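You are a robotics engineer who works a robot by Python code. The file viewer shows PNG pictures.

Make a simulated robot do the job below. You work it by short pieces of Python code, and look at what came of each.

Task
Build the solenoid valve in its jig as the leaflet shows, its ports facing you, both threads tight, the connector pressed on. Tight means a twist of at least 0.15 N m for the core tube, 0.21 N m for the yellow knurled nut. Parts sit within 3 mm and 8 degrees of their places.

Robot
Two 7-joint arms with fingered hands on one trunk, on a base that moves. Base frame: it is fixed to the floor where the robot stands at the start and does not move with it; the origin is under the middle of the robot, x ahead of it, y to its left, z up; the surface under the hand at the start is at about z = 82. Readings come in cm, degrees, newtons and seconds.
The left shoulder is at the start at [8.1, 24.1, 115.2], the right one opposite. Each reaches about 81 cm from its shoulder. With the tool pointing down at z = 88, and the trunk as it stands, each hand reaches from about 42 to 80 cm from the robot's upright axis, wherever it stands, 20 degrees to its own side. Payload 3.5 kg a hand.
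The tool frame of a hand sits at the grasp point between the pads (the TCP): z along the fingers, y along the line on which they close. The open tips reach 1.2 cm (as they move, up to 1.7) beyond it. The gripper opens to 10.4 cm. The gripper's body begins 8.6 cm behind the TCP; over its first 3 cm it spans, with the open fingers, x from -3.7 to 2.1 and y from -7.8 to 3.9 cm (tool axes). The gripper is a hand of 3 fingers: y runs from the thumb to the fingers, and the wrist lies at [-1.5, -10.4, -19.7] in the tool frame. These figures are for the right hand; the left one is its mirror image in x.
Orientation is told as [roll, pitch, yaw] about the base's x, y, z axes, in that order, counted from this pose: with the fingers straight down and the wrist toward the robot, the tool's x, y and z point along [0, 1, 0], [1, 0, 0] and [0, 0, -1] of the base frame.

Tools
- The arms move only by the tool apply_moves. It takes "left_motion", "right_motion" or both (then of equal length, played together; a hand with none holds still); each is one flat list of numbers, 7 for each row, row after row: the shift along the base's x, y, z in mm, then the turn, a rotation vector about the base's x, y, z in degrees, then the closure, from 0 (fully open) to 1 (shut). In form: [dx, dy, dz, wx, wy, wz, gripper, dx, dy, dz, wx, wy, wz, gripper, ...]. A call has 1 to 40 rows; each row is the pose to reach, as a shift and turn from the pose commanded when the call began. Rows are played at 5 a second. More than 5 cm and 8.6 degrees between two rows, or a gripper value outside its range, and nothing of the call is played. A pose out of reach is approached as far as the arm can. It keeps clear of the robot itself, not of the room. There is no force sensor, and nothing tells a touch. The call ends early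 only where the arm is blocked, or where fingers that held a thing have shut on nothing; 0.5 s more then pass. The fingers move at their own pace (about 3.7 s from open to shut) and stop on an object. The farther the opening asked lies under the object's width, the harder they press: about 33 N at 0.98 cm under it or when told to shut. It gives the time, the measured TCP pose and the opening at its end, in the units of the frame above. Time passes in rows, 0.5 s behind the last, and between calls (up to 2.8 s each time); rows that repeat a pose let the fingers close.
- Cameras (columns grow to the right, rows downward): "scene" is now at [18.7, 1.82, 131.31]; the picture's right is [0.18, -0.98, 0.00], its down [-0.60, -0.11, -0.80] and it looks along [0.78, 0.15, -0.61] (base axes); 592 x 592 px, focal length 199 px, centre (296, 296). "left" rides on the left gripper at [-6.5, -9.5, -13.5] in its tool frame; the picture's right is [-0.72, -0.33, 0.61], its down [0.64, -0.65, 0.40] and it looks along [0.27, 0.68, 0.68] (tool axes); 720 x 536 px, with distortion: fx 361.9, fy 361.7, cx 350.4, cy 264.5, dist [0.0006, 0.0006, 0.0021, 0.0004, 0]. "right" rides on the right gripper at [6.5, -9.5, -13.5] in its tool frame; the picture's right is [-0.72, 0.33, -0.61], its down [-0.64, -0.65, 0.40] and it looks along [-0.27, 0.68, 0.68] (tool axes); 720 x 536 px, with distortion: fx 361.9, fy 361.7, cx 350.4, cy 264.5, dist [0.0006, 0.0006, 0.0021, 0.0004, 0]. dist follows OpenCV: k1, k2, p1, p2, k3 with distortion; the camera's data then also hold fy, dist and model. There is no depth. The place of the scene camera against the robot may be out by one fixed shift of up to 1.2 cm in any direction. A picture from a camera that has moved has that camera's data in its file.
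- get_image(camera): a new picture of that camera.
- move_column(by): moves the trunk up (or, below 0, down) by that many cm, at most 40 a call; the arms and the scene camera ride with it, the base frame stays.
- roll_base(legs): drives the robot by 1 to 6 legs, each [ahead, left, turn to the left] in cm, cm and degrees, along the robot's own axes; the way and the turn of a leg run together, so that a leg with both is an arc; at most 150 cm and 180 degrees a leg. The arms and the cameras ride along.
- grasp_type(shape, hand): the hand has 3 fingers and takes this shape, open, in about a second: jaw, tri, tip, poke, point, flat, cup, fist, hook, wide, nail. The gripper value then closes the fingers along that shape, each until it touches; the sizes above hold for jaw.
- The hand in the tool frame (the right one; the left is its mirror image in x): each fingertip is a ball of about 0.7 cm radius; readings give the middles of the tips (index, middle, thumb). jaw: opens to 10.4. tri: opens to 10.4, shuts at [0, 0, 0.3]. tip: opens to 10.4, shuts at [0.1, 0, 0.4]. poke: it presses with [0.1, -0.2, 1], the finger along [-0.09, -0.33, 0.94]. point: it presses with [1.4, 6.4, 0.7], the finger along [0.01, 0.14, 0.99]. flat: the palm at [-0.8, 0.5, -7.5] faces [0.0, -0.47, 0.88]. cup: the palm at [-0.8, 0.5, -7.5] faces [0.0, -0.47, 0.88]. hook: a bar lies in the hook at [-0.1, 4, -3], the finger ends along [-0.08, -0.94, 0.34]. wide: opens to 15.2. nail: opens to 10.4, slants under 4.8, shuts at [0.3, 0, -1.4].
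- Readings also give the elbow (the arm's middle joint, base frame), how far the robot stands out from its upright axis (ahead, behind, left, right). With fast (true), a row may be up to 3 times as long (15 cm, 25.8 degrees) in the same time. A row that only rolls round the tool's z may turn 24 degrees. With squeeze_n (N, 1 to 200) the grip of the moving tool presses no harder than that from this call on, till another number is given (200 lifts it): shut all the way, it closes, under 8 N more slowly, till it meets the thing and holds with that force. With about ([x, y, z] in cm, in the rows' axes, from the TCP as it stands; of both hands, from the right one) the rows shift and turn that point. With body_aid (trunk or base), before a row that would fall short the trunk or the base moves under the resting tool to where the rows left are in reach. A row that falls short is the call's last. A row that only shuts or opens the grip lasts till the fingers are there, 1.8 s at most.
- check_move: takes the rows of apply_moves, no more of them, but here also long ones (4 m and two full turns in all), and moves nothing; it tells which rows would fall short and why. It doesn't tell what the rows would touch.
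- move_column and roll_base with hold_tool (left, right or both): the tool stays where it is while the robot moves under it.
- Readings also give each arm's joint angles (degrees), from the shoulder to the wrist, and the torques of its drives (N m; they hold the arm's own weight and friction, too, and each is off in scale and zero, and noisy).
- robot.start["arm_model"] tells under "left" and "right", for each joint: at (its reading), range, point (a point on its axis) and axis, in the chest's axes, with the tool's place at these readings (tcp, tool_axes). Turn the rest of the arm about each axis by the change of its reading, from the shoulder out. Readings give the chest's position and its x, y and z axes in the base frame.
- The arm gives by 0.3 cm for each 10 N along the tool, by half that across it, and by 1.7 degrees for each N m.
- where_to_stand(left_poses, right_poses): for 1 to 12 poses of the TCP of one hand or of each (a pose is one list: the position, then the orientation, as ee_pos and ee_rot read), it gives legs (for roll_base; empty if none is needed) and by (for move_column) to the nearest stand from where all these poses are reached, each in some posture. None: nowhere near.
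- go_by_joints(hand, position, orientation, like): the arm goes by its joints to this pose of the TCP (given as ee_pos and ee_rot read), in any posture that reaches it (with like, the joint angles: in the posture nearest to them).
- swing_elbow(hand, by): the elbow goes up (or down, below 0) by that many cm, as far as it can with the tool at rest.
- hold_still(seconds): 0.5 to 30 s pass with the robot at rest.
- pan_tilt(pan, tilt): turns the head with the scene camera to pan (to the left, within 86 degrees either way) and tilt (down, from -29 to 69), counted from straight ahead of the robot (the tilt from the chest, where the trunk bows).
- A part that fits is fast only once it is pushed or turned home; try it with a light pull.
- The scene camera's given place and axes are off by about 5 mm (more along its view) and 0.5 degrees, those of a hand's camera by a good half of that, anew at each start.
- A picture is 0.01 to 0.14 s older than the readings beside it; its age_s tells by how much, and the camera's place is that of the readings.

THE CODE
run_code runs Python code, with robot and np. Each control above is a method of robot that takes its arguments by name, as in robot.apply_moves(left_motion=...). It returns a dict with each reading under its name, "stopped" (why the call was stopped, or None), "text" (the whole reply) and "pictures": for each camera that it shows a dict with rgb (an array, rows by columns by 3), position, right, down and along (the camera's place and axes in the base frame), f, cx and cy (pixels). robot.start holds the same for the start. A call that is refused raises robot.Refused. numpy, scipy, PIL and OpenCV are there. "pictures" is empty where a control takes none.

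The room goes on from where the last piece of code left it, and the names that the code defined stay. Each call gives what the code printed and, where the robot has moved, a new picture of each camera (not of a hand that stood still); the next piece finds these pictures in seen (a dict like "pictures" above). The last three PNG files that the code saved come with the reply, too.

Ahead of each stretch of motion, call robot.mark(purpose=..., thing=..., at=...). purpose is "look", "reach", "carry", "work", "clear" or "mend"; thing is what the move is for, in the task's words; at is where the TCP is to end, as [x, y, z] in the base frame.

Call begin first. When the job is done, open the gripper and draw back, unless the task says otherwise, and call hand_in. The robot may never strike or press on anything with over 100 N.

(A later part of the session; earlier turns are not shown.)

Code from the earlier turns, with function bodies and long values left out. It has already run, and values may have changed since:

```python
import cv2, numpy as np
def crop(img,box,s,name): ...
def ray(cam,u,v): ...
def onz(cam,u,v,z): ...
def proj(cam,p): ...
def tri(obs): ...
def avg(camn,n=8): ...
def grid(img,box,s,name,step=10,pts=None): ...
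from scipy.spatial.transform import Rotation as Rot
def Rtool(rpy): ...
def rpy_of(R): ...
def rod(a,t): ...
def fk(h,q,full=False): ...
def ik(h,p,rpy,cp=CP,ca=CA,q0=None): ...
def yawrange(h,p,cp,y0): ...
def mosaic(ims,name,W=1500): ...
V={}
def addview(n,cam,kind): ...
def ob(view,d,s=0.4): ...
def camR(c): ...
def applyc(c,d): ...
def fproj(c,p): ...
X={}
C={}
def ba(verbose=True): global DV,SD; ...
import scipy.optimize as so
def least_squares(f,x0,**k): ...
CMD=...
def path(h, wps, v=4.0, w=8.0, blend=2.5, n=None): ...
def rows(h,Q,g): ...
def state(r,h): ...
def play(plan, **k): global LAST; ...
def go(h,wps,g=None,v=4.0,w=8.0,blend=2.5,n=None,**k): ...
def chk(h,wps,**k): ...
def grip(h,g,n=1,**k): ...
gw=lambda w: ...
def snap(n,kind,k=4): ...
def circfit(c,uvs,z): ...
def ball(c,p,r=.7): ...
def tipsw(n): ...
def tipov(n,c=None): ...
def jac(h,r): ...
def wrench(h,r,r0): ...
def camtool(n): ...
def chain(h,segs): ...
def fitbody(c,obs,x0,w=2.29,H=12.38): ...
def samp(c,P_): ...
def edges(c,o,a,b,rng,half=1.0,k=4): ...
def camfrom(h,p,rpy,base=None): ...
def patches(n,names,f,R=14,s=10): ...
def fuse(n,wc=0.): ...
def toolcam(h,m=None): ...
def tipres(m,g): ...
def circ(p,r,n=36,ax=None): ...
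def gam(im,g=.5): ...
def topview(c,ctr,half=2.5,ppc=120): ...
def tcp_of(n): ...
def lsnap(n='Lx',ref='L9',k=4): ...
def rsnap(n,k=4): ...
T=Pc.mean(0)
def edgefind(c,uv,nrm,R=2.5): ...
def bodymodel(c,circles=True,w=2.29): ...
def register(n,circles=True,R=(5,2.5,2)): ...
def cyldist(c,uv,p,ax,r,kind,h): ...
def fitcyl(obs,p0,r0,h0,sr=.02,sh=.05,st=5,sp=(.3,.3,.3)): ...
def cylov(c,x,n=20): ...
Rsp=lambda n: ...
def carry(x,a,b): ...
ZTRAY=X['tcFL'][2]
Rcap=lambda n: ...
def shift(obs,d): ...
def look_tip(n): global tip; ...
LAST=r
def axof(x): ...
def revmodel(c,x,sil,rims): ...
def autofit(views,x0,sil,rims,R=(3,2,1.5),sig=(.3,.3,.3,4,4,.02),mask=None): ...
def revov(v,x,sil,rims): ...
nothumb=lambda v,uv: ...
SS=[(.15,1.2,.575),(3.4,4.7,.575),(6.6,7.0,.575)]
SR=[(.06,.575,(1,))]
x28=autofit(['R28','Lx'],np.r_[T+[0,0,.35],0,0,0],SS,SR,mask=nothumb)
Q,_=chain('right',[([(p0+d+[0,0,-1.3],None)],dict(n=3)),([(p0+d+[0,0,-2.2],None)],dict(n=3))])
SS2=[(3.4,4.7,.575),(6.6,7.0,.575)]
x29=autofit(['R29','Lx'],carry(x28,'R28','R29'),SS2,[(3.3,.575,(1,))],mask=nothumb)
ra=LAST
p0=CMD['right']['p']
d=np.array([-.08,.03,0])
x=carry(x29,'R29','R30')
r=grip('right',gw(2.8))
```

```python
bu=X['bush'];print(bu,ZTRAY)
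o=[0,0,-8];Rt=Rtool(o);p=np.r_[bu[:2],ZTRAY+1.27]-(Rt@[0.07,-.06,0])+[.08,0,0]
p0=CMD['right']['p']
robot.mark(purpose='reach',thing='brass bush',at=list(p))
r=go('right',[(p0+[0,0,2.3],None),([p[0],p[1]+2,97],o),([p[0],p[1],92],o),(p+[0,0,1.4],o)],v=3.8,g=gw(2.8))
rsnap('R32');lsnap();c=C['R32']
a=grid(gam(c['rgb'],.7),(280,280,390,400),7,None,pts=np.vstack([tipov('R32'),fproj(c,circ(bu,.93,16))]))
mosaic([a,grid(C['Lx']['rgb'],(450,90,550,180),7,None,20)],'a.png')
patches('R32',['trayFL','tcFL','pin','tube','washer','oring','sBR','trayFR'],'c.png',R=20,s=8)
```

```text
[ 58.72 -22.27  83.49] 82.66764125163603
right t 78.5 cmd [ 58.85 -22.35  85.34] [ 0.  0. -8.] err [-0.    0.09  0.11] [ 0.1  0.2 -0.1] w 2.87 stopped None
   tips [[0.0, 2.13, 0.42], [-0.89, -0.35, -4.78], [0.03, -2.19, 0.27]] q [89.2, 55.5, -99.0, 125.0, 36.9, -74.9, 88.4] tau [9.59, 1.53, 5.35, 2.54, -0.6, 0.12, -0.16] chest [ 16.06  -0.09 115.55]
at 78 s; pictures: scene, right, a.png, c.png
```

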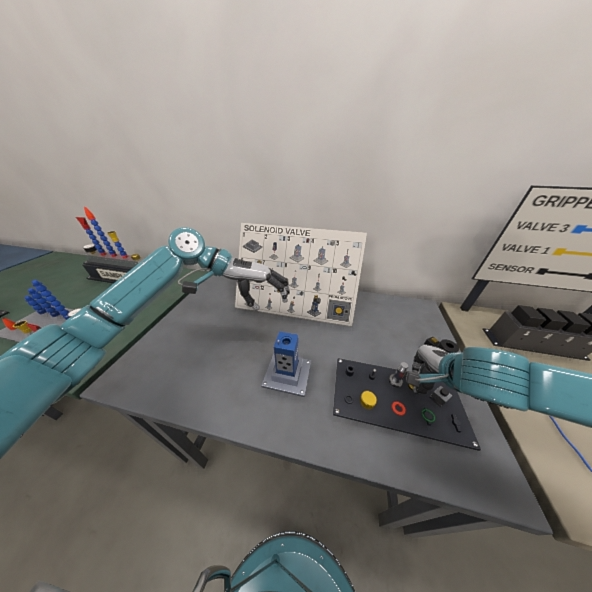

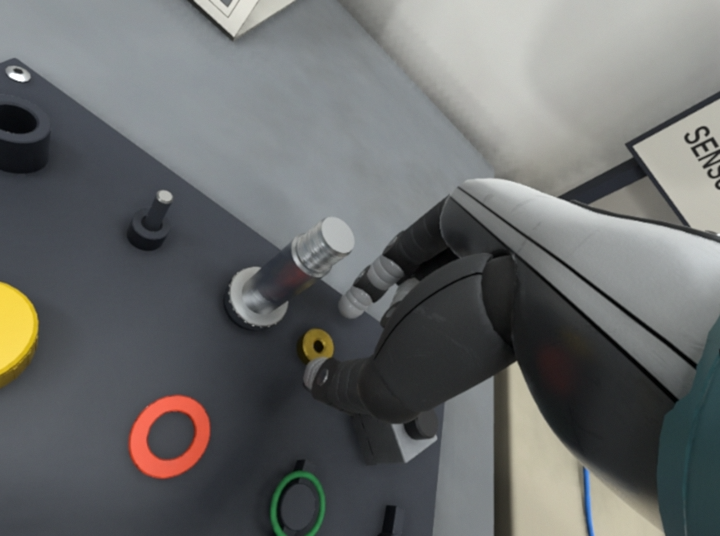

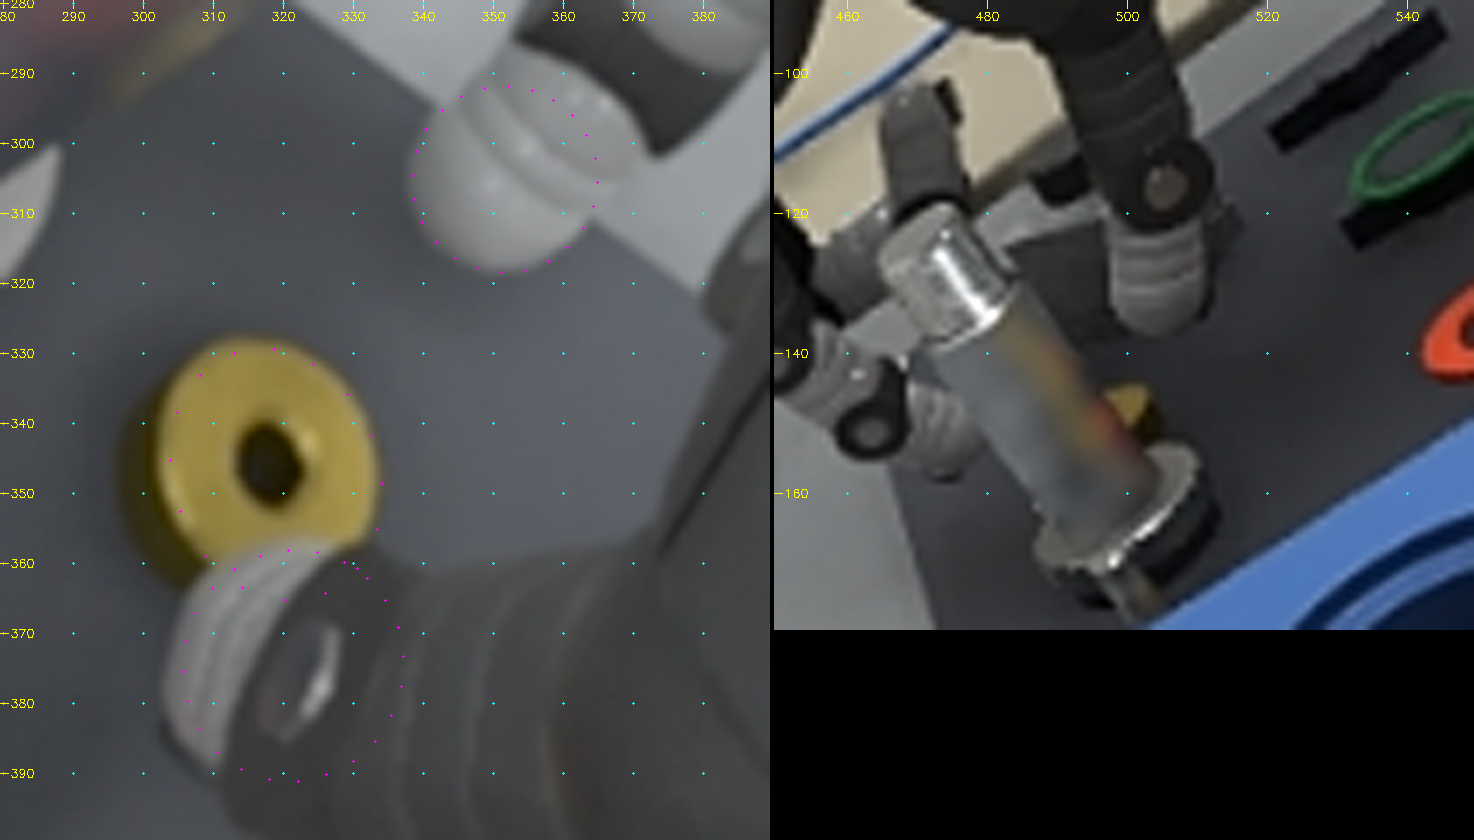

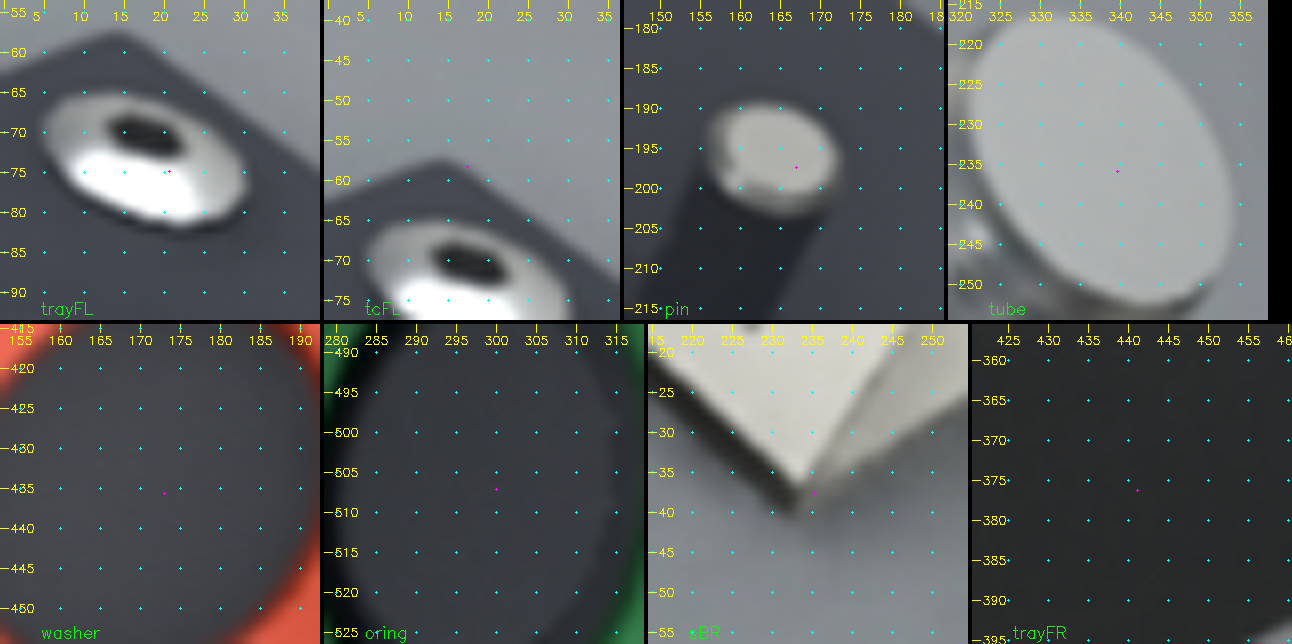

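```python
ob('R32',dict(trayFL=(17.7,73.4),tcFL=(14.3,57),pin=(164.8,195.3),tube=(337.8,234),sBR=(233.4,37),bush=(317.9,345.3)))
ba(False);ZTRAY=X['tcFL'][2]
p_,R_=tcp_of('R32');bu=X['bush'];print(bu,ZTRAY,p_)
d=np.r_[(bu-(p_+R_@[0.06,-0.06,0.33]))[:2],ZTRAY+1.2-p_[2]];print(d)
assert np.abs(d[:2]).max()<.25
ra=LAST
r0=go('right',[(CMD['right']['p']+d,None)],n=3,g=gw(2.5));print(wrench('right',r0,ra))
rsnap('R33')
r=grip('right',1.0,n=2,squeeze_n=2);print(wrench('right',r,ra))
rsnap('R34')
robot.mark(purpose='carry',thing='brass bush',at=[T[0],T[1],96.8])
r=go('right',[(CMD['right']['p']+[0,0,1.3],None)],n=3);print(wrench('right',r,ra))
rsnap('R35')
mosaic([grid(gam(C[n]['rgb'],.7),(295,285,385,395),5.5,None,pts=np.vstack([tipov(n)])) for n in('R33','R34','R35')],'a.png')
```

```text
scene [ 0.37  0.49  0.48 -0.44  0.21  0.08] [0.13 0.15 0.08 0.14 0.12 0.09]
left [ 0.12 -0.03  0.54  0.01 -0.17 -0.32] [0.04 0.04 0.05 0.07 0.06 0.06]
right [-0.02  0.04 -0.08 -0.01 -0.19 -0.09] [0.05 0.04 0.06 0.08 0.08 0.06]
L0 rms 0.46 [-0.08  0.01 -0.01  0.   -0.06  0.  ] [('g32', 1.6)]
[ 58.73 -22.24  83.51] 82.66635523175745 [ 58.86 -22.32  85.37]
[-0.08  0.01 -1.51]
right t 79.3 cmd [ 58.78 -22.33  83.83] [ 0.  0. -8.] err [ 0.01 -0.01  0.24] [ 0.2 -0.2 -0.1] w 2.54 stopped None
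   tips [[0.03, 1.88, 0.34], [-0.89, -0.35, -4.78], [0.01, -2.1, 0.32]] q [87.2, 55.0, -99.6, 124.1, 34.3, -74.1, 89.3] tau [7.87, 0.39, 3.97, 2.89, -0.27, 0.22, -0.15] chest [ 16.04  -0.09 115.56]
('hand exerts', array([-0.6 ,  3.32, -4.53, -0.52, -0.28, -0.3 ]), 'force only', array([-0.2 ,  1.18, -3.6 ]))
right t 80.5 cmd [ 58.78 -22.33  83.83] [ 0.  0. -8.] err [0.03 0.04 0.24] [ 0.2 -0.2 -0.1] w 1.53 stopped None
   tips [[0.03, 1.39, 0.4], [-0.79, -0.39, -4.98], [0.05, -1.7, 0.2]] q [87.2, 54.9, -99.5, 124.2, 34.2, -74.1, 89.4] tau [7.73, 1.26, 4.21, 2.78, -0.04, 0.09, -0.26] chest [ 16.04  -0.08 115.55]
('hand exerts', array([-1.1 ,  0.68, -3.05, -0.12,  0.07, -0.01]), 'force only', array([-1.41,  0.28, -3.02]))
right t 81.8 cmd [ 58.78 -22.33  85.13] [ 0.  0. -8.] err [-0.03 -0.02 -0.03] [ 0.2  0.  -0.1] w 0.03 stopped stopped in row 3 (right hand): the held thing left the tool; the commanded pose is now the measured one
   tips [[0.15, 0.46, 0.43], [-0.85, -0.46, -4.7], [0.01, -1.07, 0.31]] q [88.3, 55.6, -98.6, 125.2, 36.2, -75.1, 88.5] tau [9.57, 1.41, 4.95, 2.23, -0.56, 0.23, -0.12] chest [ 16.06  -0.09 115.55]
time: 81.8
left_ee_pos: [66.96, 15.2, 97.63]
left_ee_rot: [0.1, -20.1, -75.8]
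left_gripper_width: 6.09
left_shape: jaw
left_fingertips: [[-0.59, 3.82, 0.41], [1.02, 3.8, 0.47], [-0.01, -3.92, 0.23]]
left_joint angles: [66.7, 39.3, -40.0, 84.0, 101.3, -71.5, -47.0]
left_joint torques: [13.2, 2.12, 5.12, 2.83, 0.63, 0.45, -0.14]
left_elbow: [39.65, 41.4, 103.63]
right_ee_pos: [58.75, -22.35, 85.1]
right_ee_rot: [0.2, 0.0, -8.1]
right_gripper_width: 0.03
right_shape: tip
right_fingertips: [[0.15, 0.46, 0.43], [-0.85, -0.46, -4.7], [0.01, -1.07, 0.31]]
right_joint angles: [88.3, 55.6, -98.6, 125.2, 36.2, -75.1, 88.5]
right_joint torques: [9.57, 1.41, 4.95, 2.23, -0.56, 0.23, -0.12]
right_elbow: [37.08, -47.43, 110.94]
right joints allow a turn about the tool's z of: [100.0, -230.0]
trunk travel left (down, up): [-24.9, 50.5]
robot x, y, heading: [10.17, 0.14, -0.0]
stands out: [60.6, 24.0, 49.4, 53.7]
chest position: [16.06, -0.09, 115.55]
chest axes: [[0.9852, -0.0011, -0.1715], [0.0011, 1.0, 0.0], [0.1715, -0.0002, 0.9852]]
head pan, tilt: [10.6, 37.3]
stopped in row 3 (right hand): the held thing left the tool; the commanded pose is now the measured one
Traceback (most recent call last):
  File "code68", line 13, in <module>
    r=go('right',[(CMD['right']['p']+[0,0,1.3],None)],n=3);print(wrench('right',r,ra))
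  File "code12", line 52, in go
    return play({h:(path(h,wps,v,w,blend,n),g)},**k)
  File "code12", line 49, in play
    if r['stopped']: print(r['text']);raise RuntimeError('stopped: '+str(r['stopped']))
                                      ^^^^^^^^^^^^^^^^^^^^^^^^^^^^^^^^^^^^^^^^^^^^^^^^^
RuntimeError: stopped: stopped in row 3 (right hand): the held thing left the tool; the commanded pose is now the measured one
at 82 s; pictures: scene, right
```

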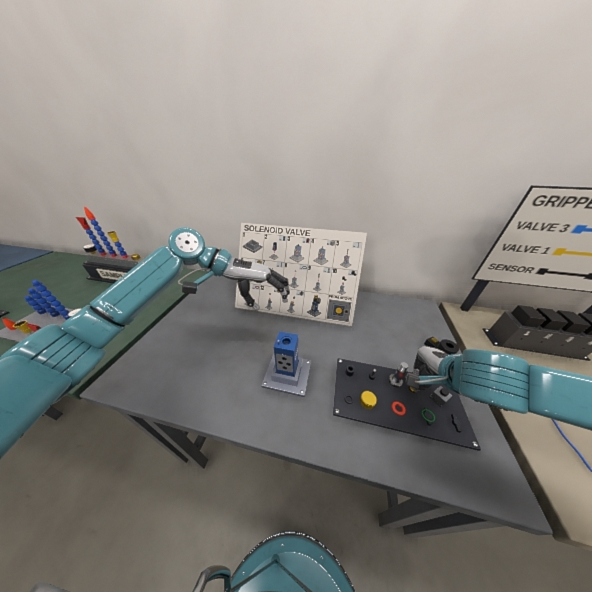

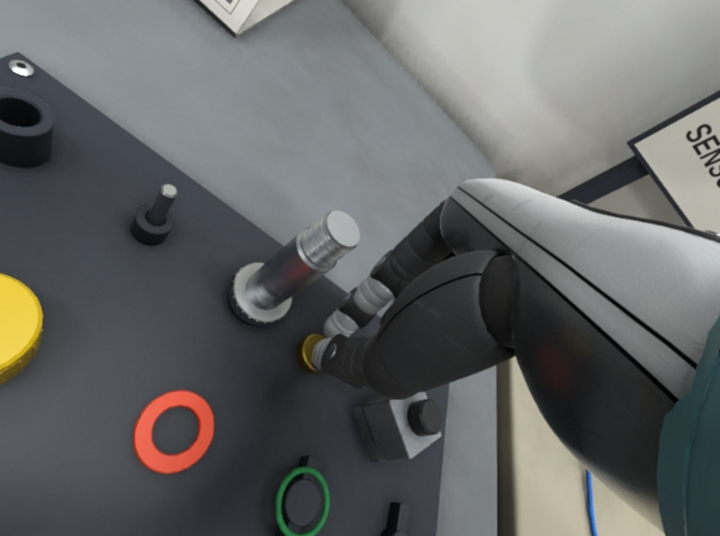

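```python
def resync(h): CMD[h].update(p=np.array(LAST[h+'_ee_pos'],float),rpy=np.array(LAST[h+'_ee_rot'],float))
resync('right')
rsnap('R35')
mosaic([grid(gam(C[n]['rgb'],.7),(290,285,380,395),5.5,None,pts=np.vstack([tipov(n),fproj(C[n],circ(bu,.93,16))])) for n in('R33','R34','R35')],'a.png')
```

```text
at 82 s; pictures: a.png
```

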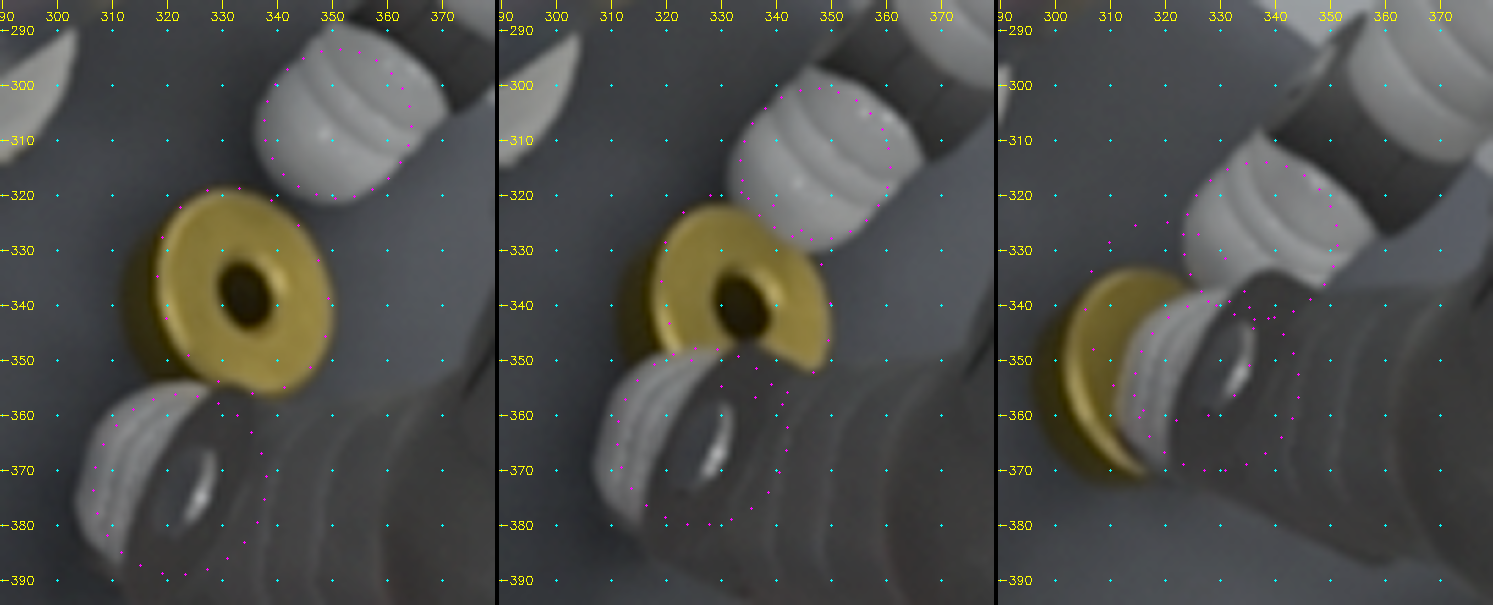

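```python
cb=circfit(C['R35'],[(301.5,350),(304.5,339),(315,333),(324,335.5),(305.5,363),(315.5,371)],bu[2]-.05);print(cb)
b2=bu+(onz(C['R35'],317.3,352,bu[2])-onz(C['R35'],*fproj(C['R35'],bu)[0],bu[2]));print(b2)
Rt=Rtool([0,0,-8]);p=np.r_[cb[0],86.3]-Rt@[.2,0,0]
robot.mark(purpose='mend',thing='brass bush',at=[p[0],p[1],82.8])
r=go('right',[(p,-8)],g=gw(2),n=3)
r=robot.grasp_type(shape='nail',hand='right');LAST=r;CMD['right']['g']=0;state(r,'right')
r=go('right',[(p-[0,0,1.2],-8)],g=gw(2.9),n=14,squeeze_n=5)
rsnap('R36');lsnap();c=C['R36'];snap('Sx','scene')
a=grid(gam(c['rgb'],.7),(280,250,420,400),6,None,pts=np.vstack([tipov('R36')]))
mosaic([a,grid(C['Lx']['rgb'],(440,80,540,180),6.5,None,20)],'a.png')
```

```text
(array([ 58.23, -22.27]), 0.971, 0.002)
[ 58.17 -22.2   83.51]
right t 83.0 cmd [ 58.2  -22.47  86.3 ] [ 0.  0. -8.] err [0.03 0.13 0.24] [ 0.2  0.  -0.1] w 1.84 stopped None
   tips [[-0.06, 1.58, 0.4], [-0.85, -0.46, -4.7], [0.01, -1.79, 0.3]] q [89.5, 56.6, -97.6, 127.3, 37.9, -76.6, 88.0] tau [9.31, 1.23, 4.89, 2.52, -0.54, 0.11, -0.16] chest [ 16.06  -0.09 115.55]
right t 83.8 cmd [ 58.2  -22.47  86.3 ] [ 0.  0. -8.] err [0.02 0.13 0.2 ] [ 0.2  0.  -0.1] w 9.76 stopped None
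   tips [[0.0, 5.72, 0.33], [-0.85, -0.46, -4.7], [0.06, -5.73, 0.18]] q [89.4, 56.6, -97.6, 127.3, 37.8, -76.6, 88.0] tau [9.18, 1.05, 5.16, 2.21, -0.57, 0.2, -0.19] chest [ 16.06  -0.09 115.55]
right t 88.3 cmd [ 58.2  -22.47  85.1 ] [ 0.  0. -8.] err [-0.2   0.04  0.04] [ 0.2  0.  -0.1] w 2.95 stopped None
   tips [[0.22, 2.18, -1.4], [-0.93, -0.37, -4.77], [0.14, -2.16, -1.5]] q [87.7, 56.2, -98.2, 126.5, 35.7, -75.8, 88.7] tau [9.12, 0.99, 5.02, 2.08, -0.61, 0.13, -0.2] chest [ 16.06  -0.08 115.55]
at 88 s; pictures: scene, right, a.png
```

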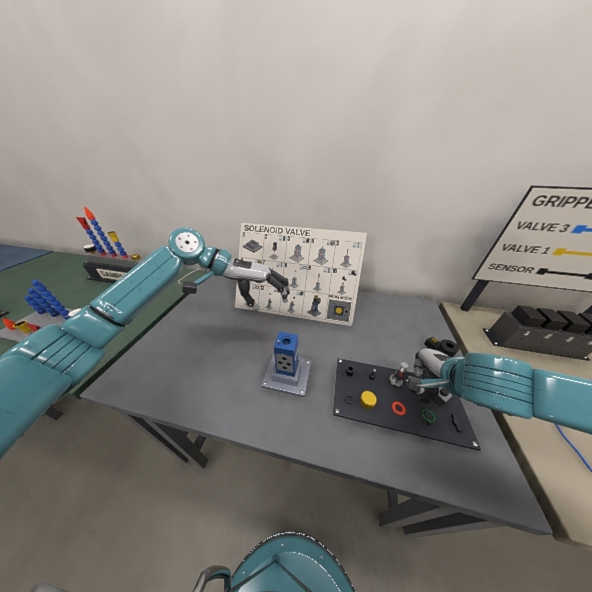

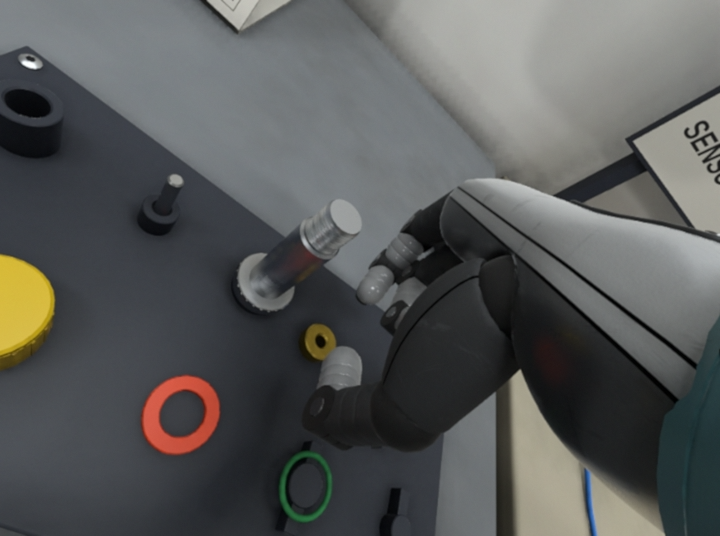

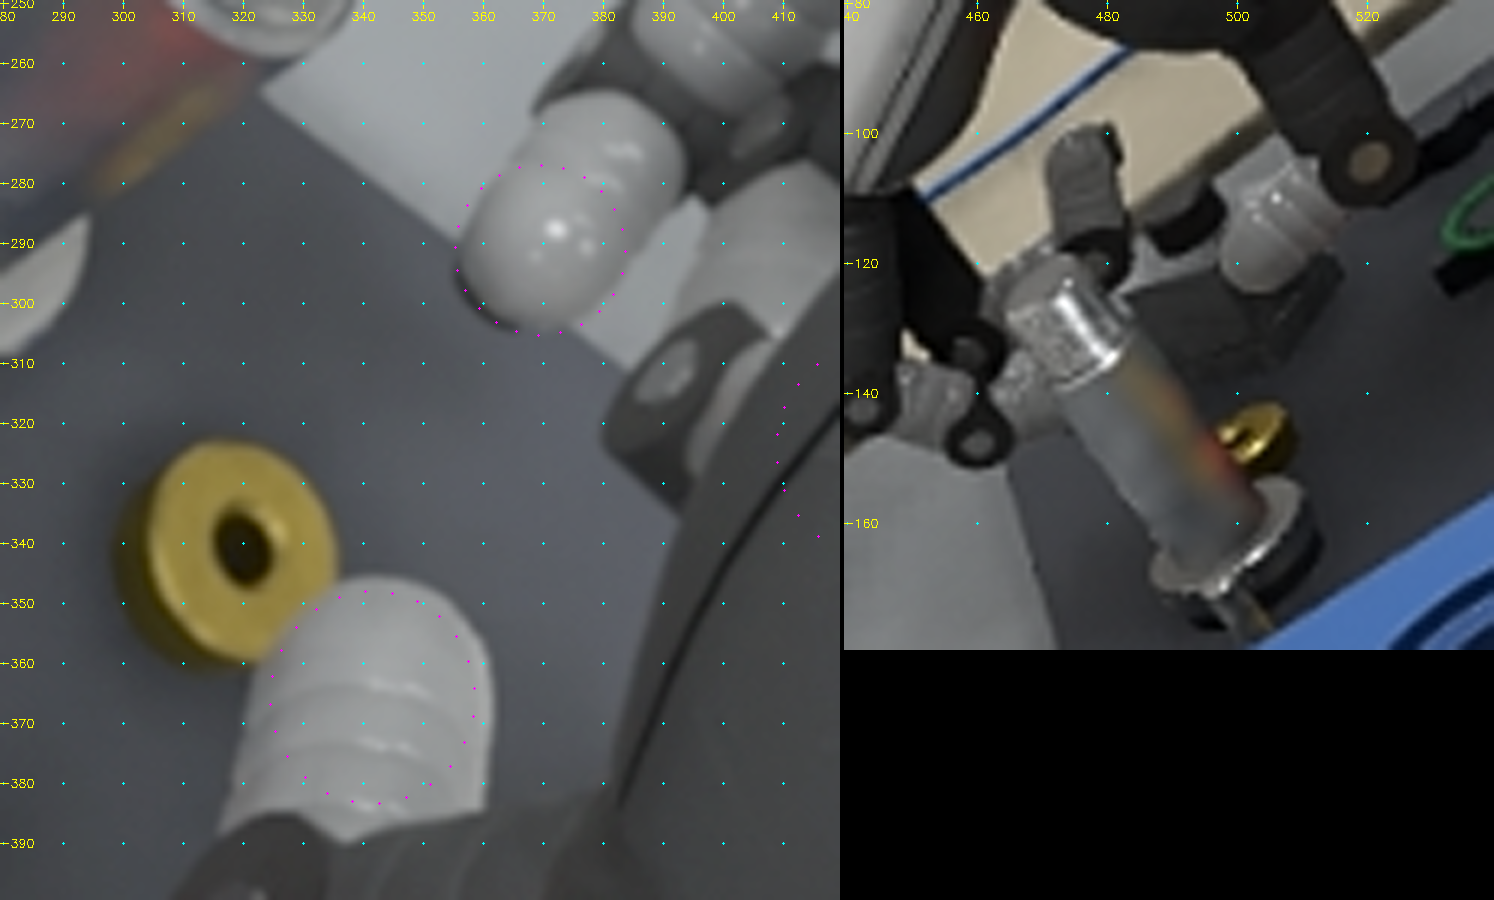

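```python
def relocal(n,d):
    c0=C[n];Pp=np.array([X[k] for k in d]);U=np.array(list(d.values()))
    o=so.least_squares(lambda e:np.r_[(fproj(applyc(c0,e),Pp)-U).ravel()/.5,e/[.07,.07,.07,.06,.06,.06]],np.zeros(6));C[n]=applyc(c0,o.x);print('relocal',o.x,o.fun[:-6]*.5)
def blobctr(n,k,col,R=1.7):
    # centre of a coloured ring or disc, from a top view at its height
    im=topview(C[n],X[k],R,40).astype(float);m=col(im);i,j=np.nonzero(m);c_=R*40
    return fproj(C[n],X[k]+[-(i.mean()-c_)/40,-(j.mean()-c_)/40,0])[0]
red=lambda im:im[...,0]-im[...,1]>55;green=lambda im:im[...,1]-im[...,0]>25
relocal('R36',dict(washer=blobctr('R36','washer',red),oring=blobctr('R36','oring',green),trayFL=(30.3,61.5),pin=(175.5,181),tube=(345.5,217)))
p_,R_=tcp_of('R36');b2=onz(C['R36'],320,341,bu[2]-.03);print(b2,p_)
d=np.r_[(b2-(p_+R_@[0.2,-0.03,-1.45]))[:2],ZTRAY+.7-1.45-p_[2]];print(d)
assert np.abs(d[:2]).max()<.35
ra=LAST
r0=go('right',[(CMD['right']['p']+d,None)],n=6);print(wrench('right',r0,ra))
rsnap('R37');lsnap();c=C['R37']
a=grid(gam(c['rgb'],.7),(280,250,420,400),6,None,pts=np.vstack([tipov('R37')]))
mosaic([a,grid(C['Lx']['rgb'],(450,90,550,190),6.5,None,20)],'a.png')
```

```text
relocal [-0.06 -0.07  0.01 -0.04  0.02 -0.  ] [-0.47  0.75 -0.29 -0.21  0.24  0.8   0.34 -0.83  0.08 -0.56]
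[ 58.17 -22.21  83.48] [ 58.11 -22.36  85.14]
[ 0.06 -0.05 -3.23]
right t 89.8 cmd [ 58.26 -22.52  81.87] [ 0.  0. -8.] err [0.   0.06 0.07] [ 0.3 -0.1 -0.1] w 2.97 stopped None
   tips [[0.26, 2.16, -1.38], [-0.93, -0.37, -4.77], [0.1, -2.28, -1.47]] q [83.5, 55.2, -99.4, 123.4, 30.8, -72.9, 90.0] tau [8.07, 1.55, 4.42, 2.42, -0.38, 0.25, -0.32] chest [ 16.03  -0.08 115.56]
('hand exerts', array([-2.32, -2.32, -1.03,  0.53, -0.3 ,  0.41]), 'force only', array([-0.9 ,  0.25, -1.19]))
at 90 s; pictures: scene, right, a.png
```

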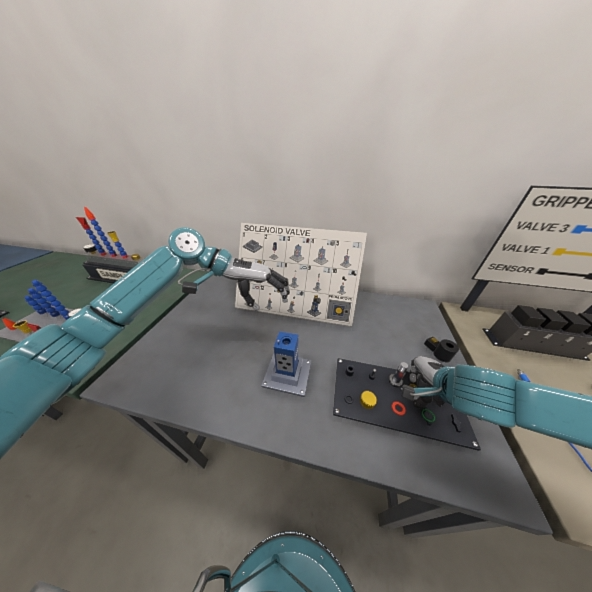

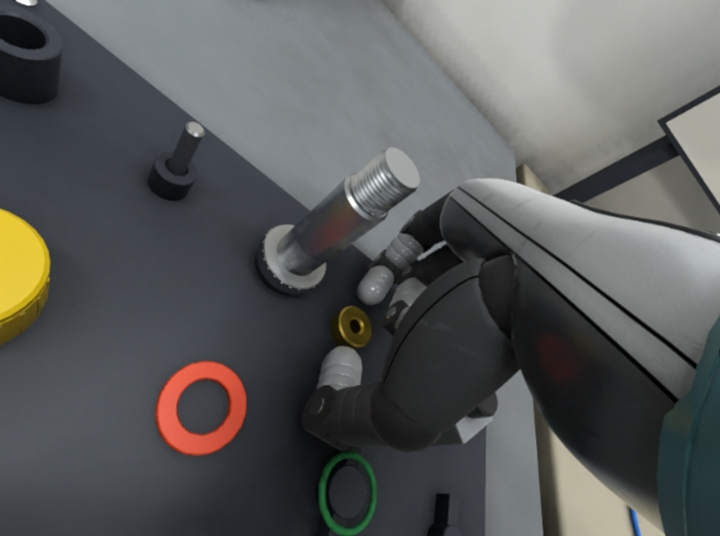

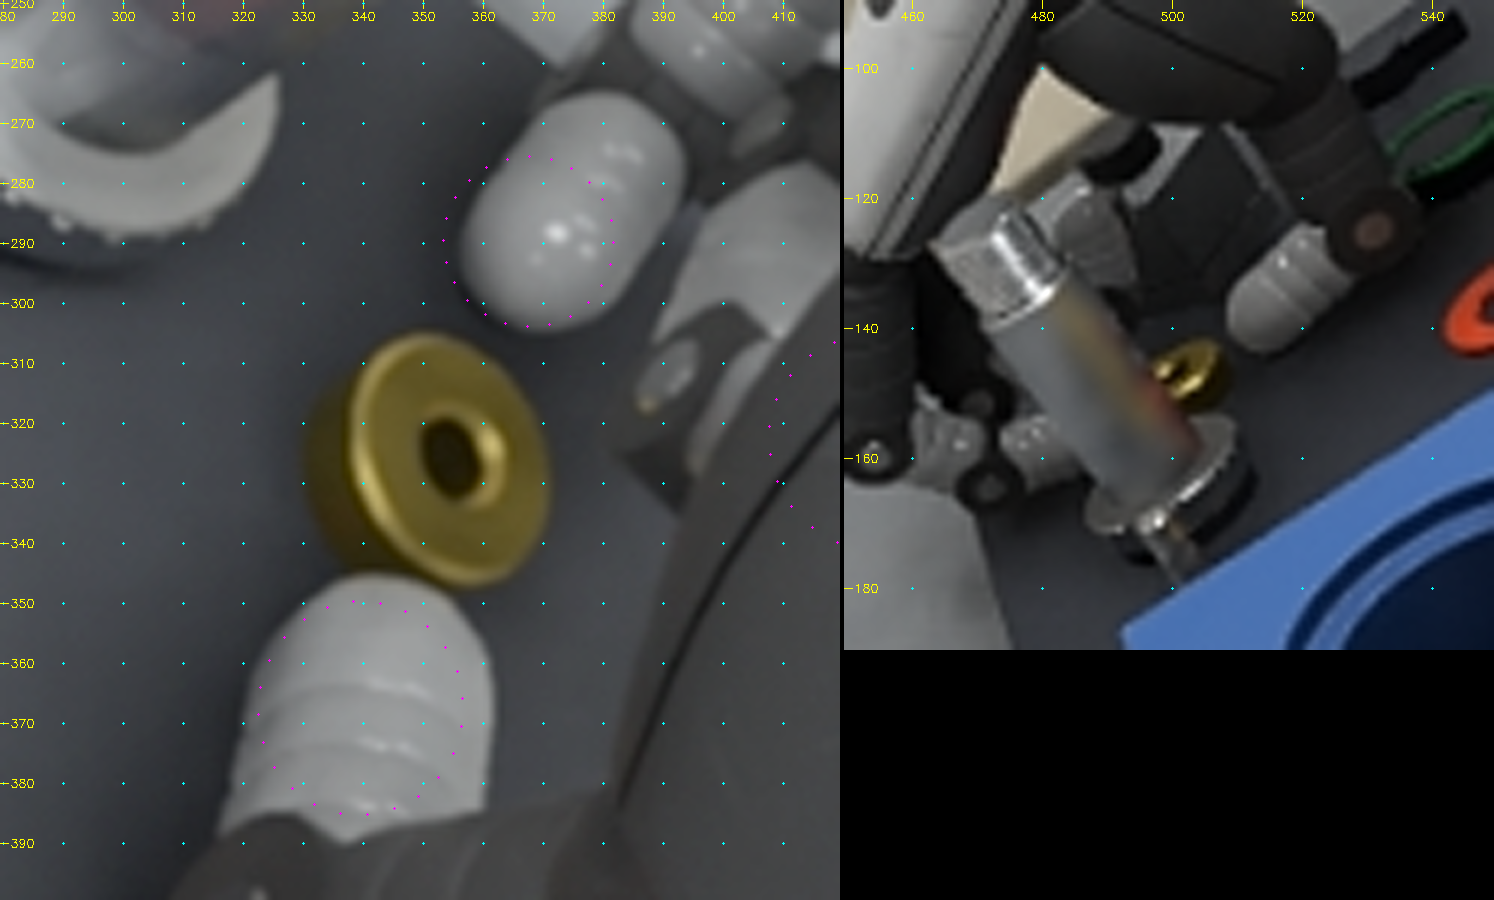

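```python
r0=go('right',[(CMD['right']['p']+[0,.04,-.15],None)],n=1);print(wrench('right',r0,ra))
r=grip('right',1.0,n=2,squeeze_n=4);print(wrench('right',r,ra))
rsnap('R38')
robot.mark(purpose='carry',thing='brass bush',at=[T[0],T[1],94.8])
r=go('right',[(CMD['right']['p']+[0,0,1.6],None)],n=3);print(wrench('right',r,ra))
rsnap('R39');lsnap()
mosaic([grid(gam(C[n]['rgb'],.7),(305,270,405,385),5.5,None) for n in('R38','R39')]+[grid(C['Lx']['rgb'],(470,100,530,170),6.5,None,20)],'a.png')
```

```text
right t 90.4 cmd [ 58.26 -22.48  81.72] [ 0.  0. -8.] err [-0.01  0.02  0.2 ] [ 0.2 -0.2 -0.2] w 2.97 stopped None
   tips [[0.26, 2.06, -1.49], [-0.93, -0.37, -4.77], [0.21, -2.17, -1.51]] q [83.3, 55.2, -99.3, 123.4, 30.5, -72.8, 90.2] tau [7.57, 1.83, 3.37, 2.68, 0.03, 0.33, -0.19] chest [ 16.02  -0.08 115.56]
('hand exerts', array([-4.09, -3.38, -1.85,  0.91, -0.36,  0.47]), 'force only', array([-2.18,  0.53, -2.37]))
right t 92.1 cmd [ 58.26 -22.48  81.72] [ 0.  0. -8.] err [0.04 0.05 0.21] [ 0.3 -0.2 -0.2] w 1.48 stopped None
   tips [[0.3, 1.27, -1.37], [-0.87, -0.42, -5.32], [0.32, -1.56, -1.47]] q [83.3, 55.2, -99.3, 123.4, 30.5, -72.8, 90.2] tau [7.46, 1.8, 3.14, 2.79, 0.1, 0.07, -0.29] chest [ 16.03  -0.08 115.55]
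('hand exerts', array([-4.83, -2.87, -1.47,  0.56, -0.33,  0.34]), 'force only', array([-3.31, -0.33, -1.63]))
right t 93.1 cmd [ 58.26 -22.48  83.32] [ 0.  0. -8.] err [ 0.01 -0.24  0.04] [ 0.1  0.  -0.1] w 1.39 stopped None
   tips [[0.35, 1.36, -1.39], [-0.87, -0.41, -5.49], [0.32, -1.56, -1.47]] q [86.3, 55.7, -100.1, 124.8, 33.0, -73.7, 90.0] tau [9.05, 2.19, 4.62, 2.36, -0.49, 0.24, -0.18] chest [ 16.06  -0.08 115.54]
('hand exerts', array([-2.78, -4.21,  0.77,  0.94, -0.36,  0.5 ]), 'force only', array([-0.86, -0.15,  0.28]))
at 93 s; pictures: scene, right, a.png
```

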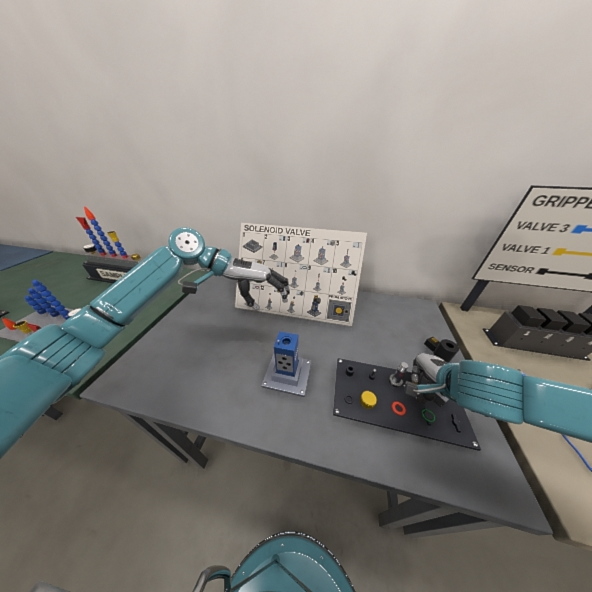

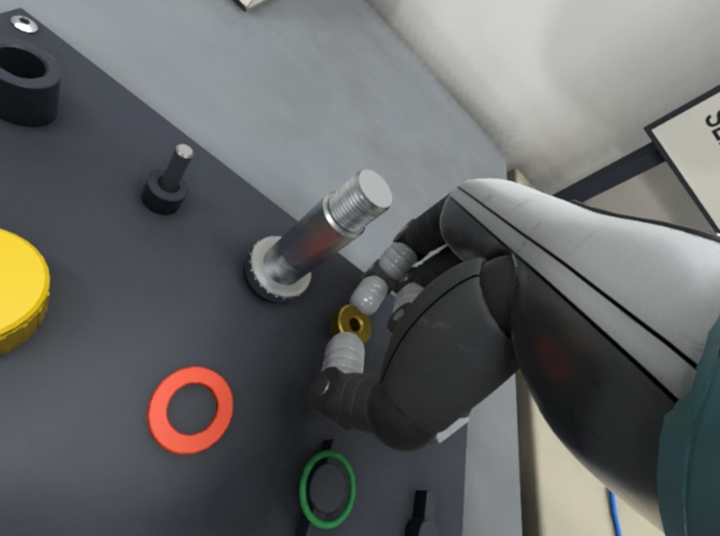

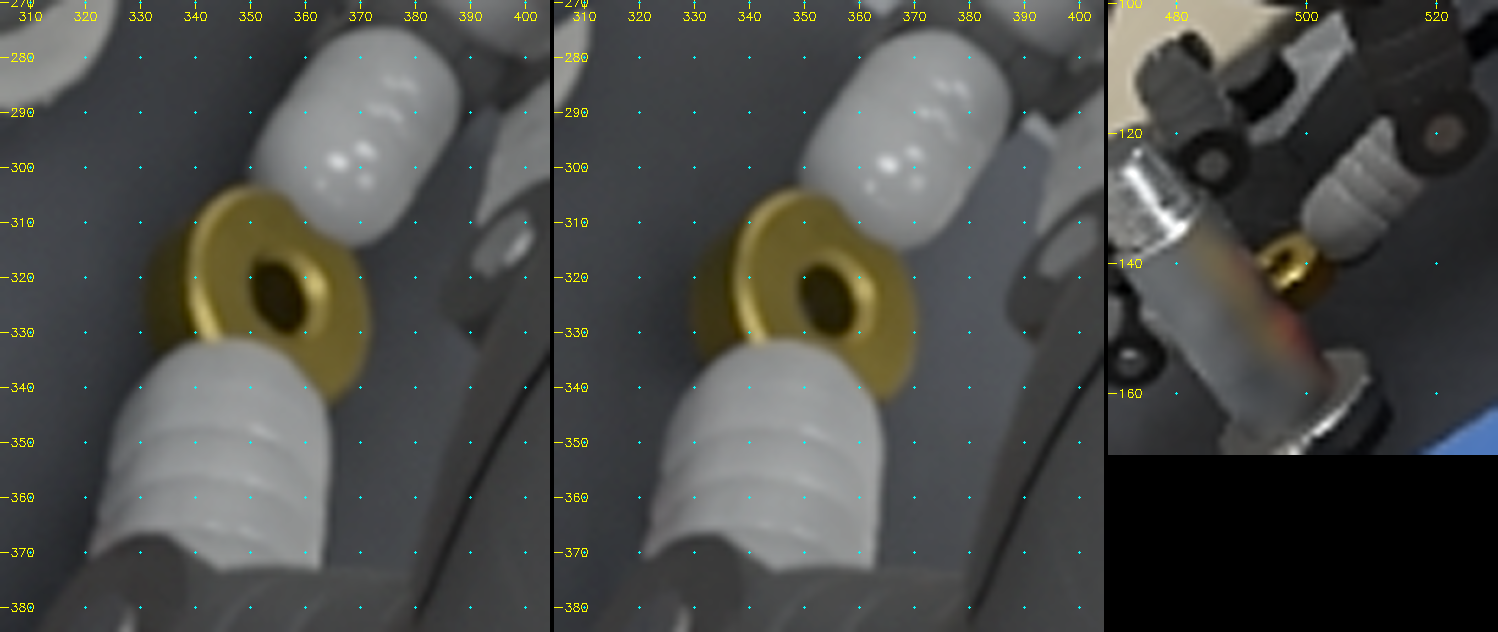

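```python
p0=CMD['right']['p'];Rt=Rtool([0,0,10]);p=T+[0,0,.5]-Rt@[0.27,-0.02,-.74]
r=go('right',[(np.r_[p0[:2]+[0,-.3],91.5],None),([p0[0],p0[1]+6,96.8],-3),(np.r_[p[:2],97],10),(p,10)],v=3.2,blend=2)
rsnap('R40');lsnap();register('R40');register('Lx')
BS=[(.1,.7,.93)];BR=[(.06,.93,(1,)),(.78,.92,(1,-1))]
def yel(v,uv):
    im=C[v]['rgb'].astype(int);m=((im[...,0]-im[...,2])>18).astype(np.uint8);m=cv2.dilate(m,np.ones((5,5),np.uint8));return m[uv[:,1].round().astype(int),uv[:,0].round().astype(int)]>0
p_,R_=tcp_of('R40')
x40=autofit(['R40','Lx'],np.r_[p_+R_@[0.27,-0.02,-.74],0,0,0],BS,BR,mask=yel)
mosaic([grid(gam(C['R40']['rgb'],.7),(310,290,385,360),10,None,5,pts=revov('R40',x40,BS,BR)),grid(gam(C['Lx']['rgb'],.7),(503,135,577,205),10,None,5,pts=revov('Lx',x40,BS,BR))],'b.png')
```

```text
right t 96.5 cmd [57.17  8.57 95.24] [ 0.  0. 10.] err [-0.31  0.16 -0.01] [-0.2  0.1  0.2] w 1.39 stopped None
   tips [[0.37, 1.22, -1.42], [-0.87, -0.41, -5.49], [0.32, -1.56, -1.47]] q [100.1, 2.5, -91.0, 101.2, 53.2, -88.4, 89.2] tau [10.84, 1.16, 5.38, 1.59, -0.71, 0.28, -0.14] chest [ 16.14   0.04 115.64]
R40 reg [ 0.03 -0.01 -0.03 -0.18 -0.14 -0.02] n 112 inl 98 med 0.10
Lx reg [ 0.02 -0.02  0.01  0.   -0.    0.01] n 95 inl 81 med 0.10
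base-T [-0.319, 0.082, 0.3] lean [-0.77  3.82] dr -0.023 n {'R40': 26, 'Lx': 40} inl 57 med 0.18
at 96 s; pictures: scene, right, b.png
```

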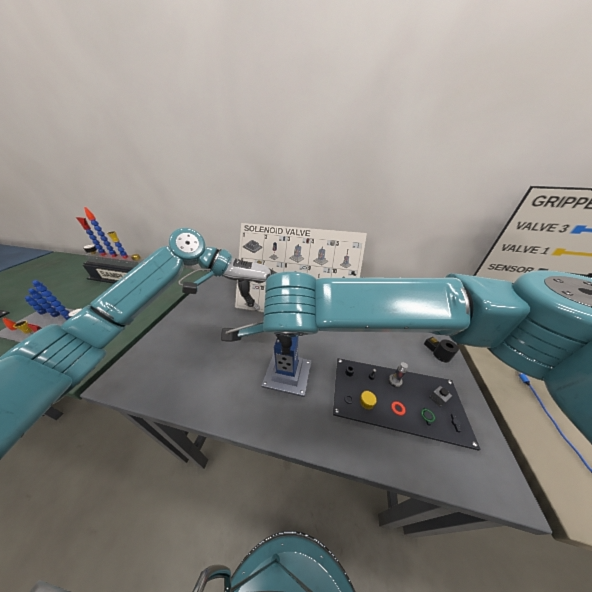

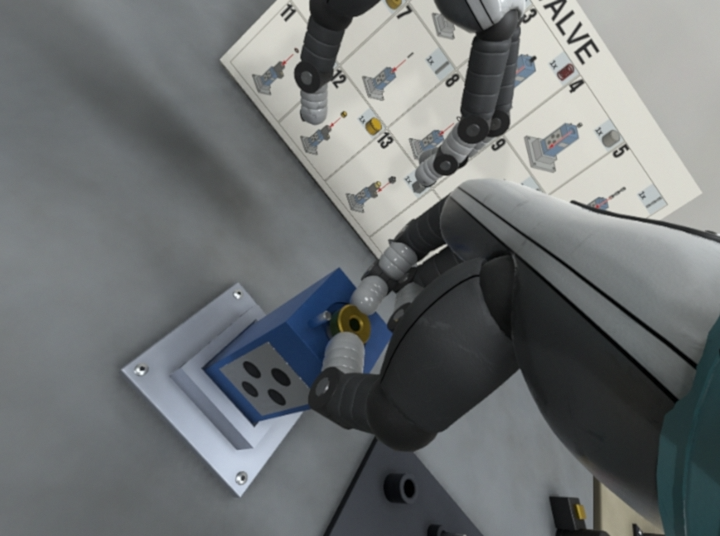

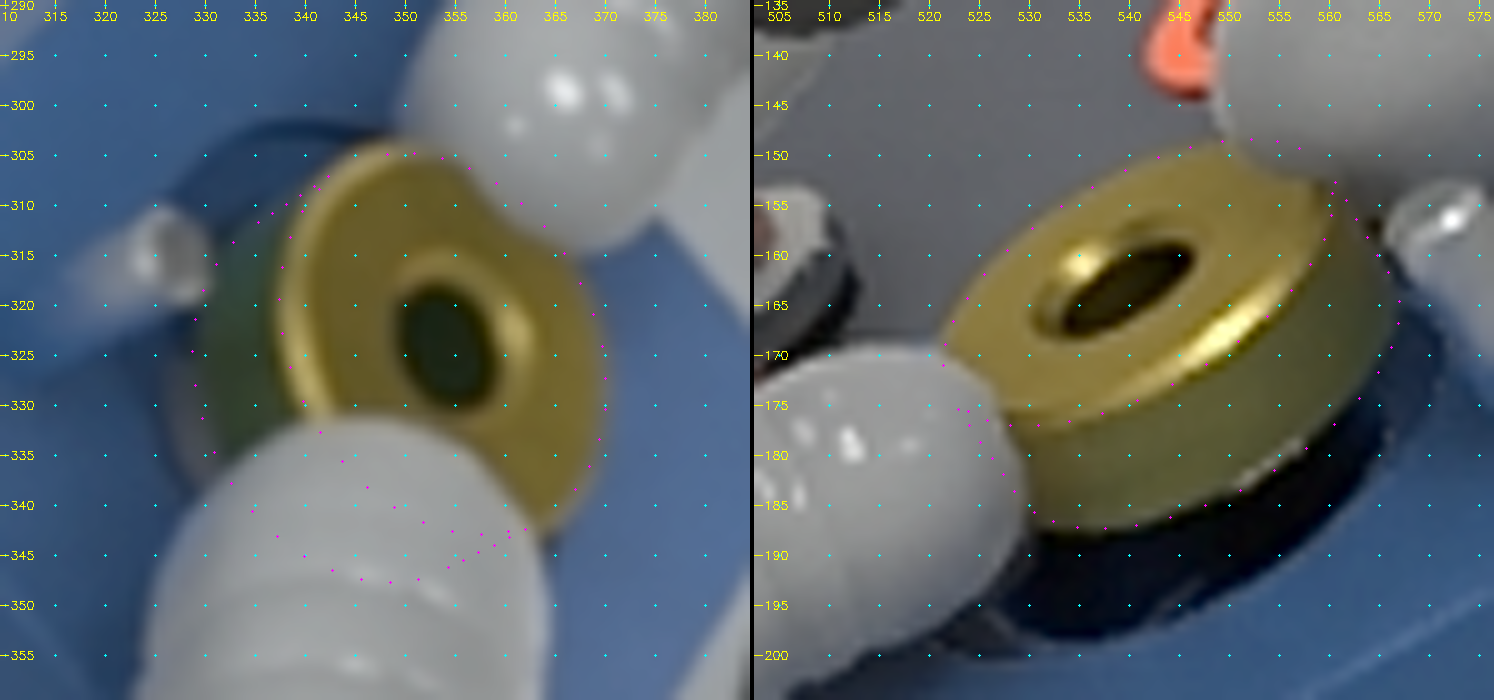

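```python
for ht in(.66,.7,.74,.78):
    BR=[(.06,.93,(1,)),(ht,.93,(1,)),(ht+.06,.88,(-1,))]
    print(ht,end=' ');xx=autofit(['R40','Lx'],np.r_[x40[:3],0,0,0],BS,BR,mask=yel,R=(2,1.5,1.5))
print(p_+R_@[0.27,-0.02,-.74]-T)
x=fitcyl([('R40','b',[(329,325),(330.3,316.5),(330,332)]),('R40','s',[(335,311.3),(339,308.5)]),('R40','t',[(337,320),(339,310.5),(344,305),(350,303.7),(338.5,330),(368.5,319),(370.5,329),(368.5,338.5),(364,343.3)]),('Lx','b',[(531,186.6),(538,187.6),(546,185.7),(555,181.3),(562,175.3),(566.8,167)]),('Lx','s',[(565,160.5),(563,157.3)]),('Lx','t',[(521,169),(525,162),(532,155.7),(541,150.7),(548,148.5),(560,155),(557,162.7),(550,169.6),(540,175),(530,177.3)])],x40[:3],.93,.68)
```

```text
0.66 base-T [-0.315, 0.087, 0.385] lean [0.06 1.78] dr -0.006 n {'R40': 28, 'Lx': 40} inl 50 med 0.20
0.7 base-T [-0.309, 0.082, 0.329] lean [0.79 1.47] dr 0.006 n {'R40': 27, 'Lx': 41} inl 56 med 0.30
0.74 base-T [-0.311, 0.085, 0.304] lean [-0.11  1.68] dr -0.005 n {'R40': 27, 'Lx': 43} inl 58 med 0.18
0.78 base-T [-0.314, 0.083, 0.275] lean [-0.69  2.08] dr -0.015 n {'R40': 26, 'Lx': 39} inl 55 med 0.13
[-0.26  0.11  0.41]
bottom [56.8   8.92 95.85] -T [-0.3, 0.081, 0.371] lean [-1.07  2.67] r,h [0.938, 0.696] sd [0.01 0.01 0.01 0.66 0.55 0.01 0.01] res [-0.27  0.13 -0.07 -0.17  0.14  0.14  0.26  0.54  0.32  0.89 -0.39 -0.36
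  0.28  0.72 -0.28  0.07  0.11  0.24  0.07 -0.12 -0.33 -0.42 -0.3  -0.03
  0.09  0.15  0.19 -0.87 -0.18  0.07 -0.12 -0.37]
at 96 s; pictures: none, as the robot has not moved
```

```python
def aim(n,x,target,level=1.0,h='right',yaw=0):
    # commanded pose that brings the held part's base to target and stands it upright
    p_,R_=tcp_of(n);ax=axof(x);rv=np.cross(ax,[0,0,1])*level
    D=Rot.from_rotvec([0,0,np.radians(yaw)]).as_matrix()@Rot.from_rotvec(rv).as_matrix()
    pn=np.array(target)-D@(x[:3]-p_);c0,o0=V[n]['cmd'];o=rpy_of(D@Rtool(o0));o[2]+=360*np.round((o0[2]+yaw-o[2])/360)
    return c0+(pn-p_),o
x40=np.r_[T+[-.305,.082,.31],-.6,2.2,0];BR=[(.06,.93,(1,)),(.74,.93,(1,)),(.8,.88,(-1,))]
p,o=aim('R40',x40,T+[0,0,-.03]);print(p,o)
ra=LAST
Q,_=chain('right',[([(p+[0,0,.2],o)],dict(n=2)),([(p,o)],dict(n=1))])
r=play({'right':(Q,None)});print(wrench('right',r,ra))
def look_bush(n,xp,np_):
    rsnap(n);lsnap();register(n,False);register('Lx',False)
    x=autofit([n,'Lx'],carry(xp,np_,n),BS,BR,mask=yel)
    mosaic([grid(gam(C[n]['rgb'],.7),(310,290,385,360),10,None,5,pts=revov(n,x,BS,BR)),grid(gam(C['Lx']['rgb'],.7),(503,140,577,210),10,None,5,pts=revov('Lx',x,BS,BR))],'b.png');return x
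x41=look_bush('R41',x40,'R40')
```

```text
[57.47  8.52 94.89] [ 2.27  0.21 10.  ]
right t 97.5 cmd [57.47  8.52 94.89] [ 2.27  0.21 10.  ] err [-0.08  0.13  0.1 ] [-0.07 -0.01  0.3 ] w 1.39 stopped None
   tips [[0.37, 1.22, -1.42], [-0.87, -0.41, -5.49], [0.32, -1.56, -1.47]] q [99.1, 4.3, -90.5, 101.9, 52.3, -86.3, 89.4] tau [11.1, 0.84, 5.58, 1.87, -0.67, 0.18, -0.18] chest [ 16.14   0.04 115.64]
('hand exerts', array([-1.09,  0.11,  1.01, -0.17, -0.09, -0.08]), 'force only', array([-0.94, -0.64,  1.21]))
R41 reg [-0.05  0.02 -0.01 -0.14 -0.01  0.  ] n 108 inl 97 med 0.10
Lx reg [ 0.03 -0.    0.02  0.    0.01  0.  ] n 83 inl 78 med 0.09
base-T [0.146, -0.027, 0.061] lean [ 0.04 -0.66] dr 0.000 n {'R41': 27, 'Lx': 40} inl 52 med 0.18
at 98 s; pictures: scene, right, b.png
```

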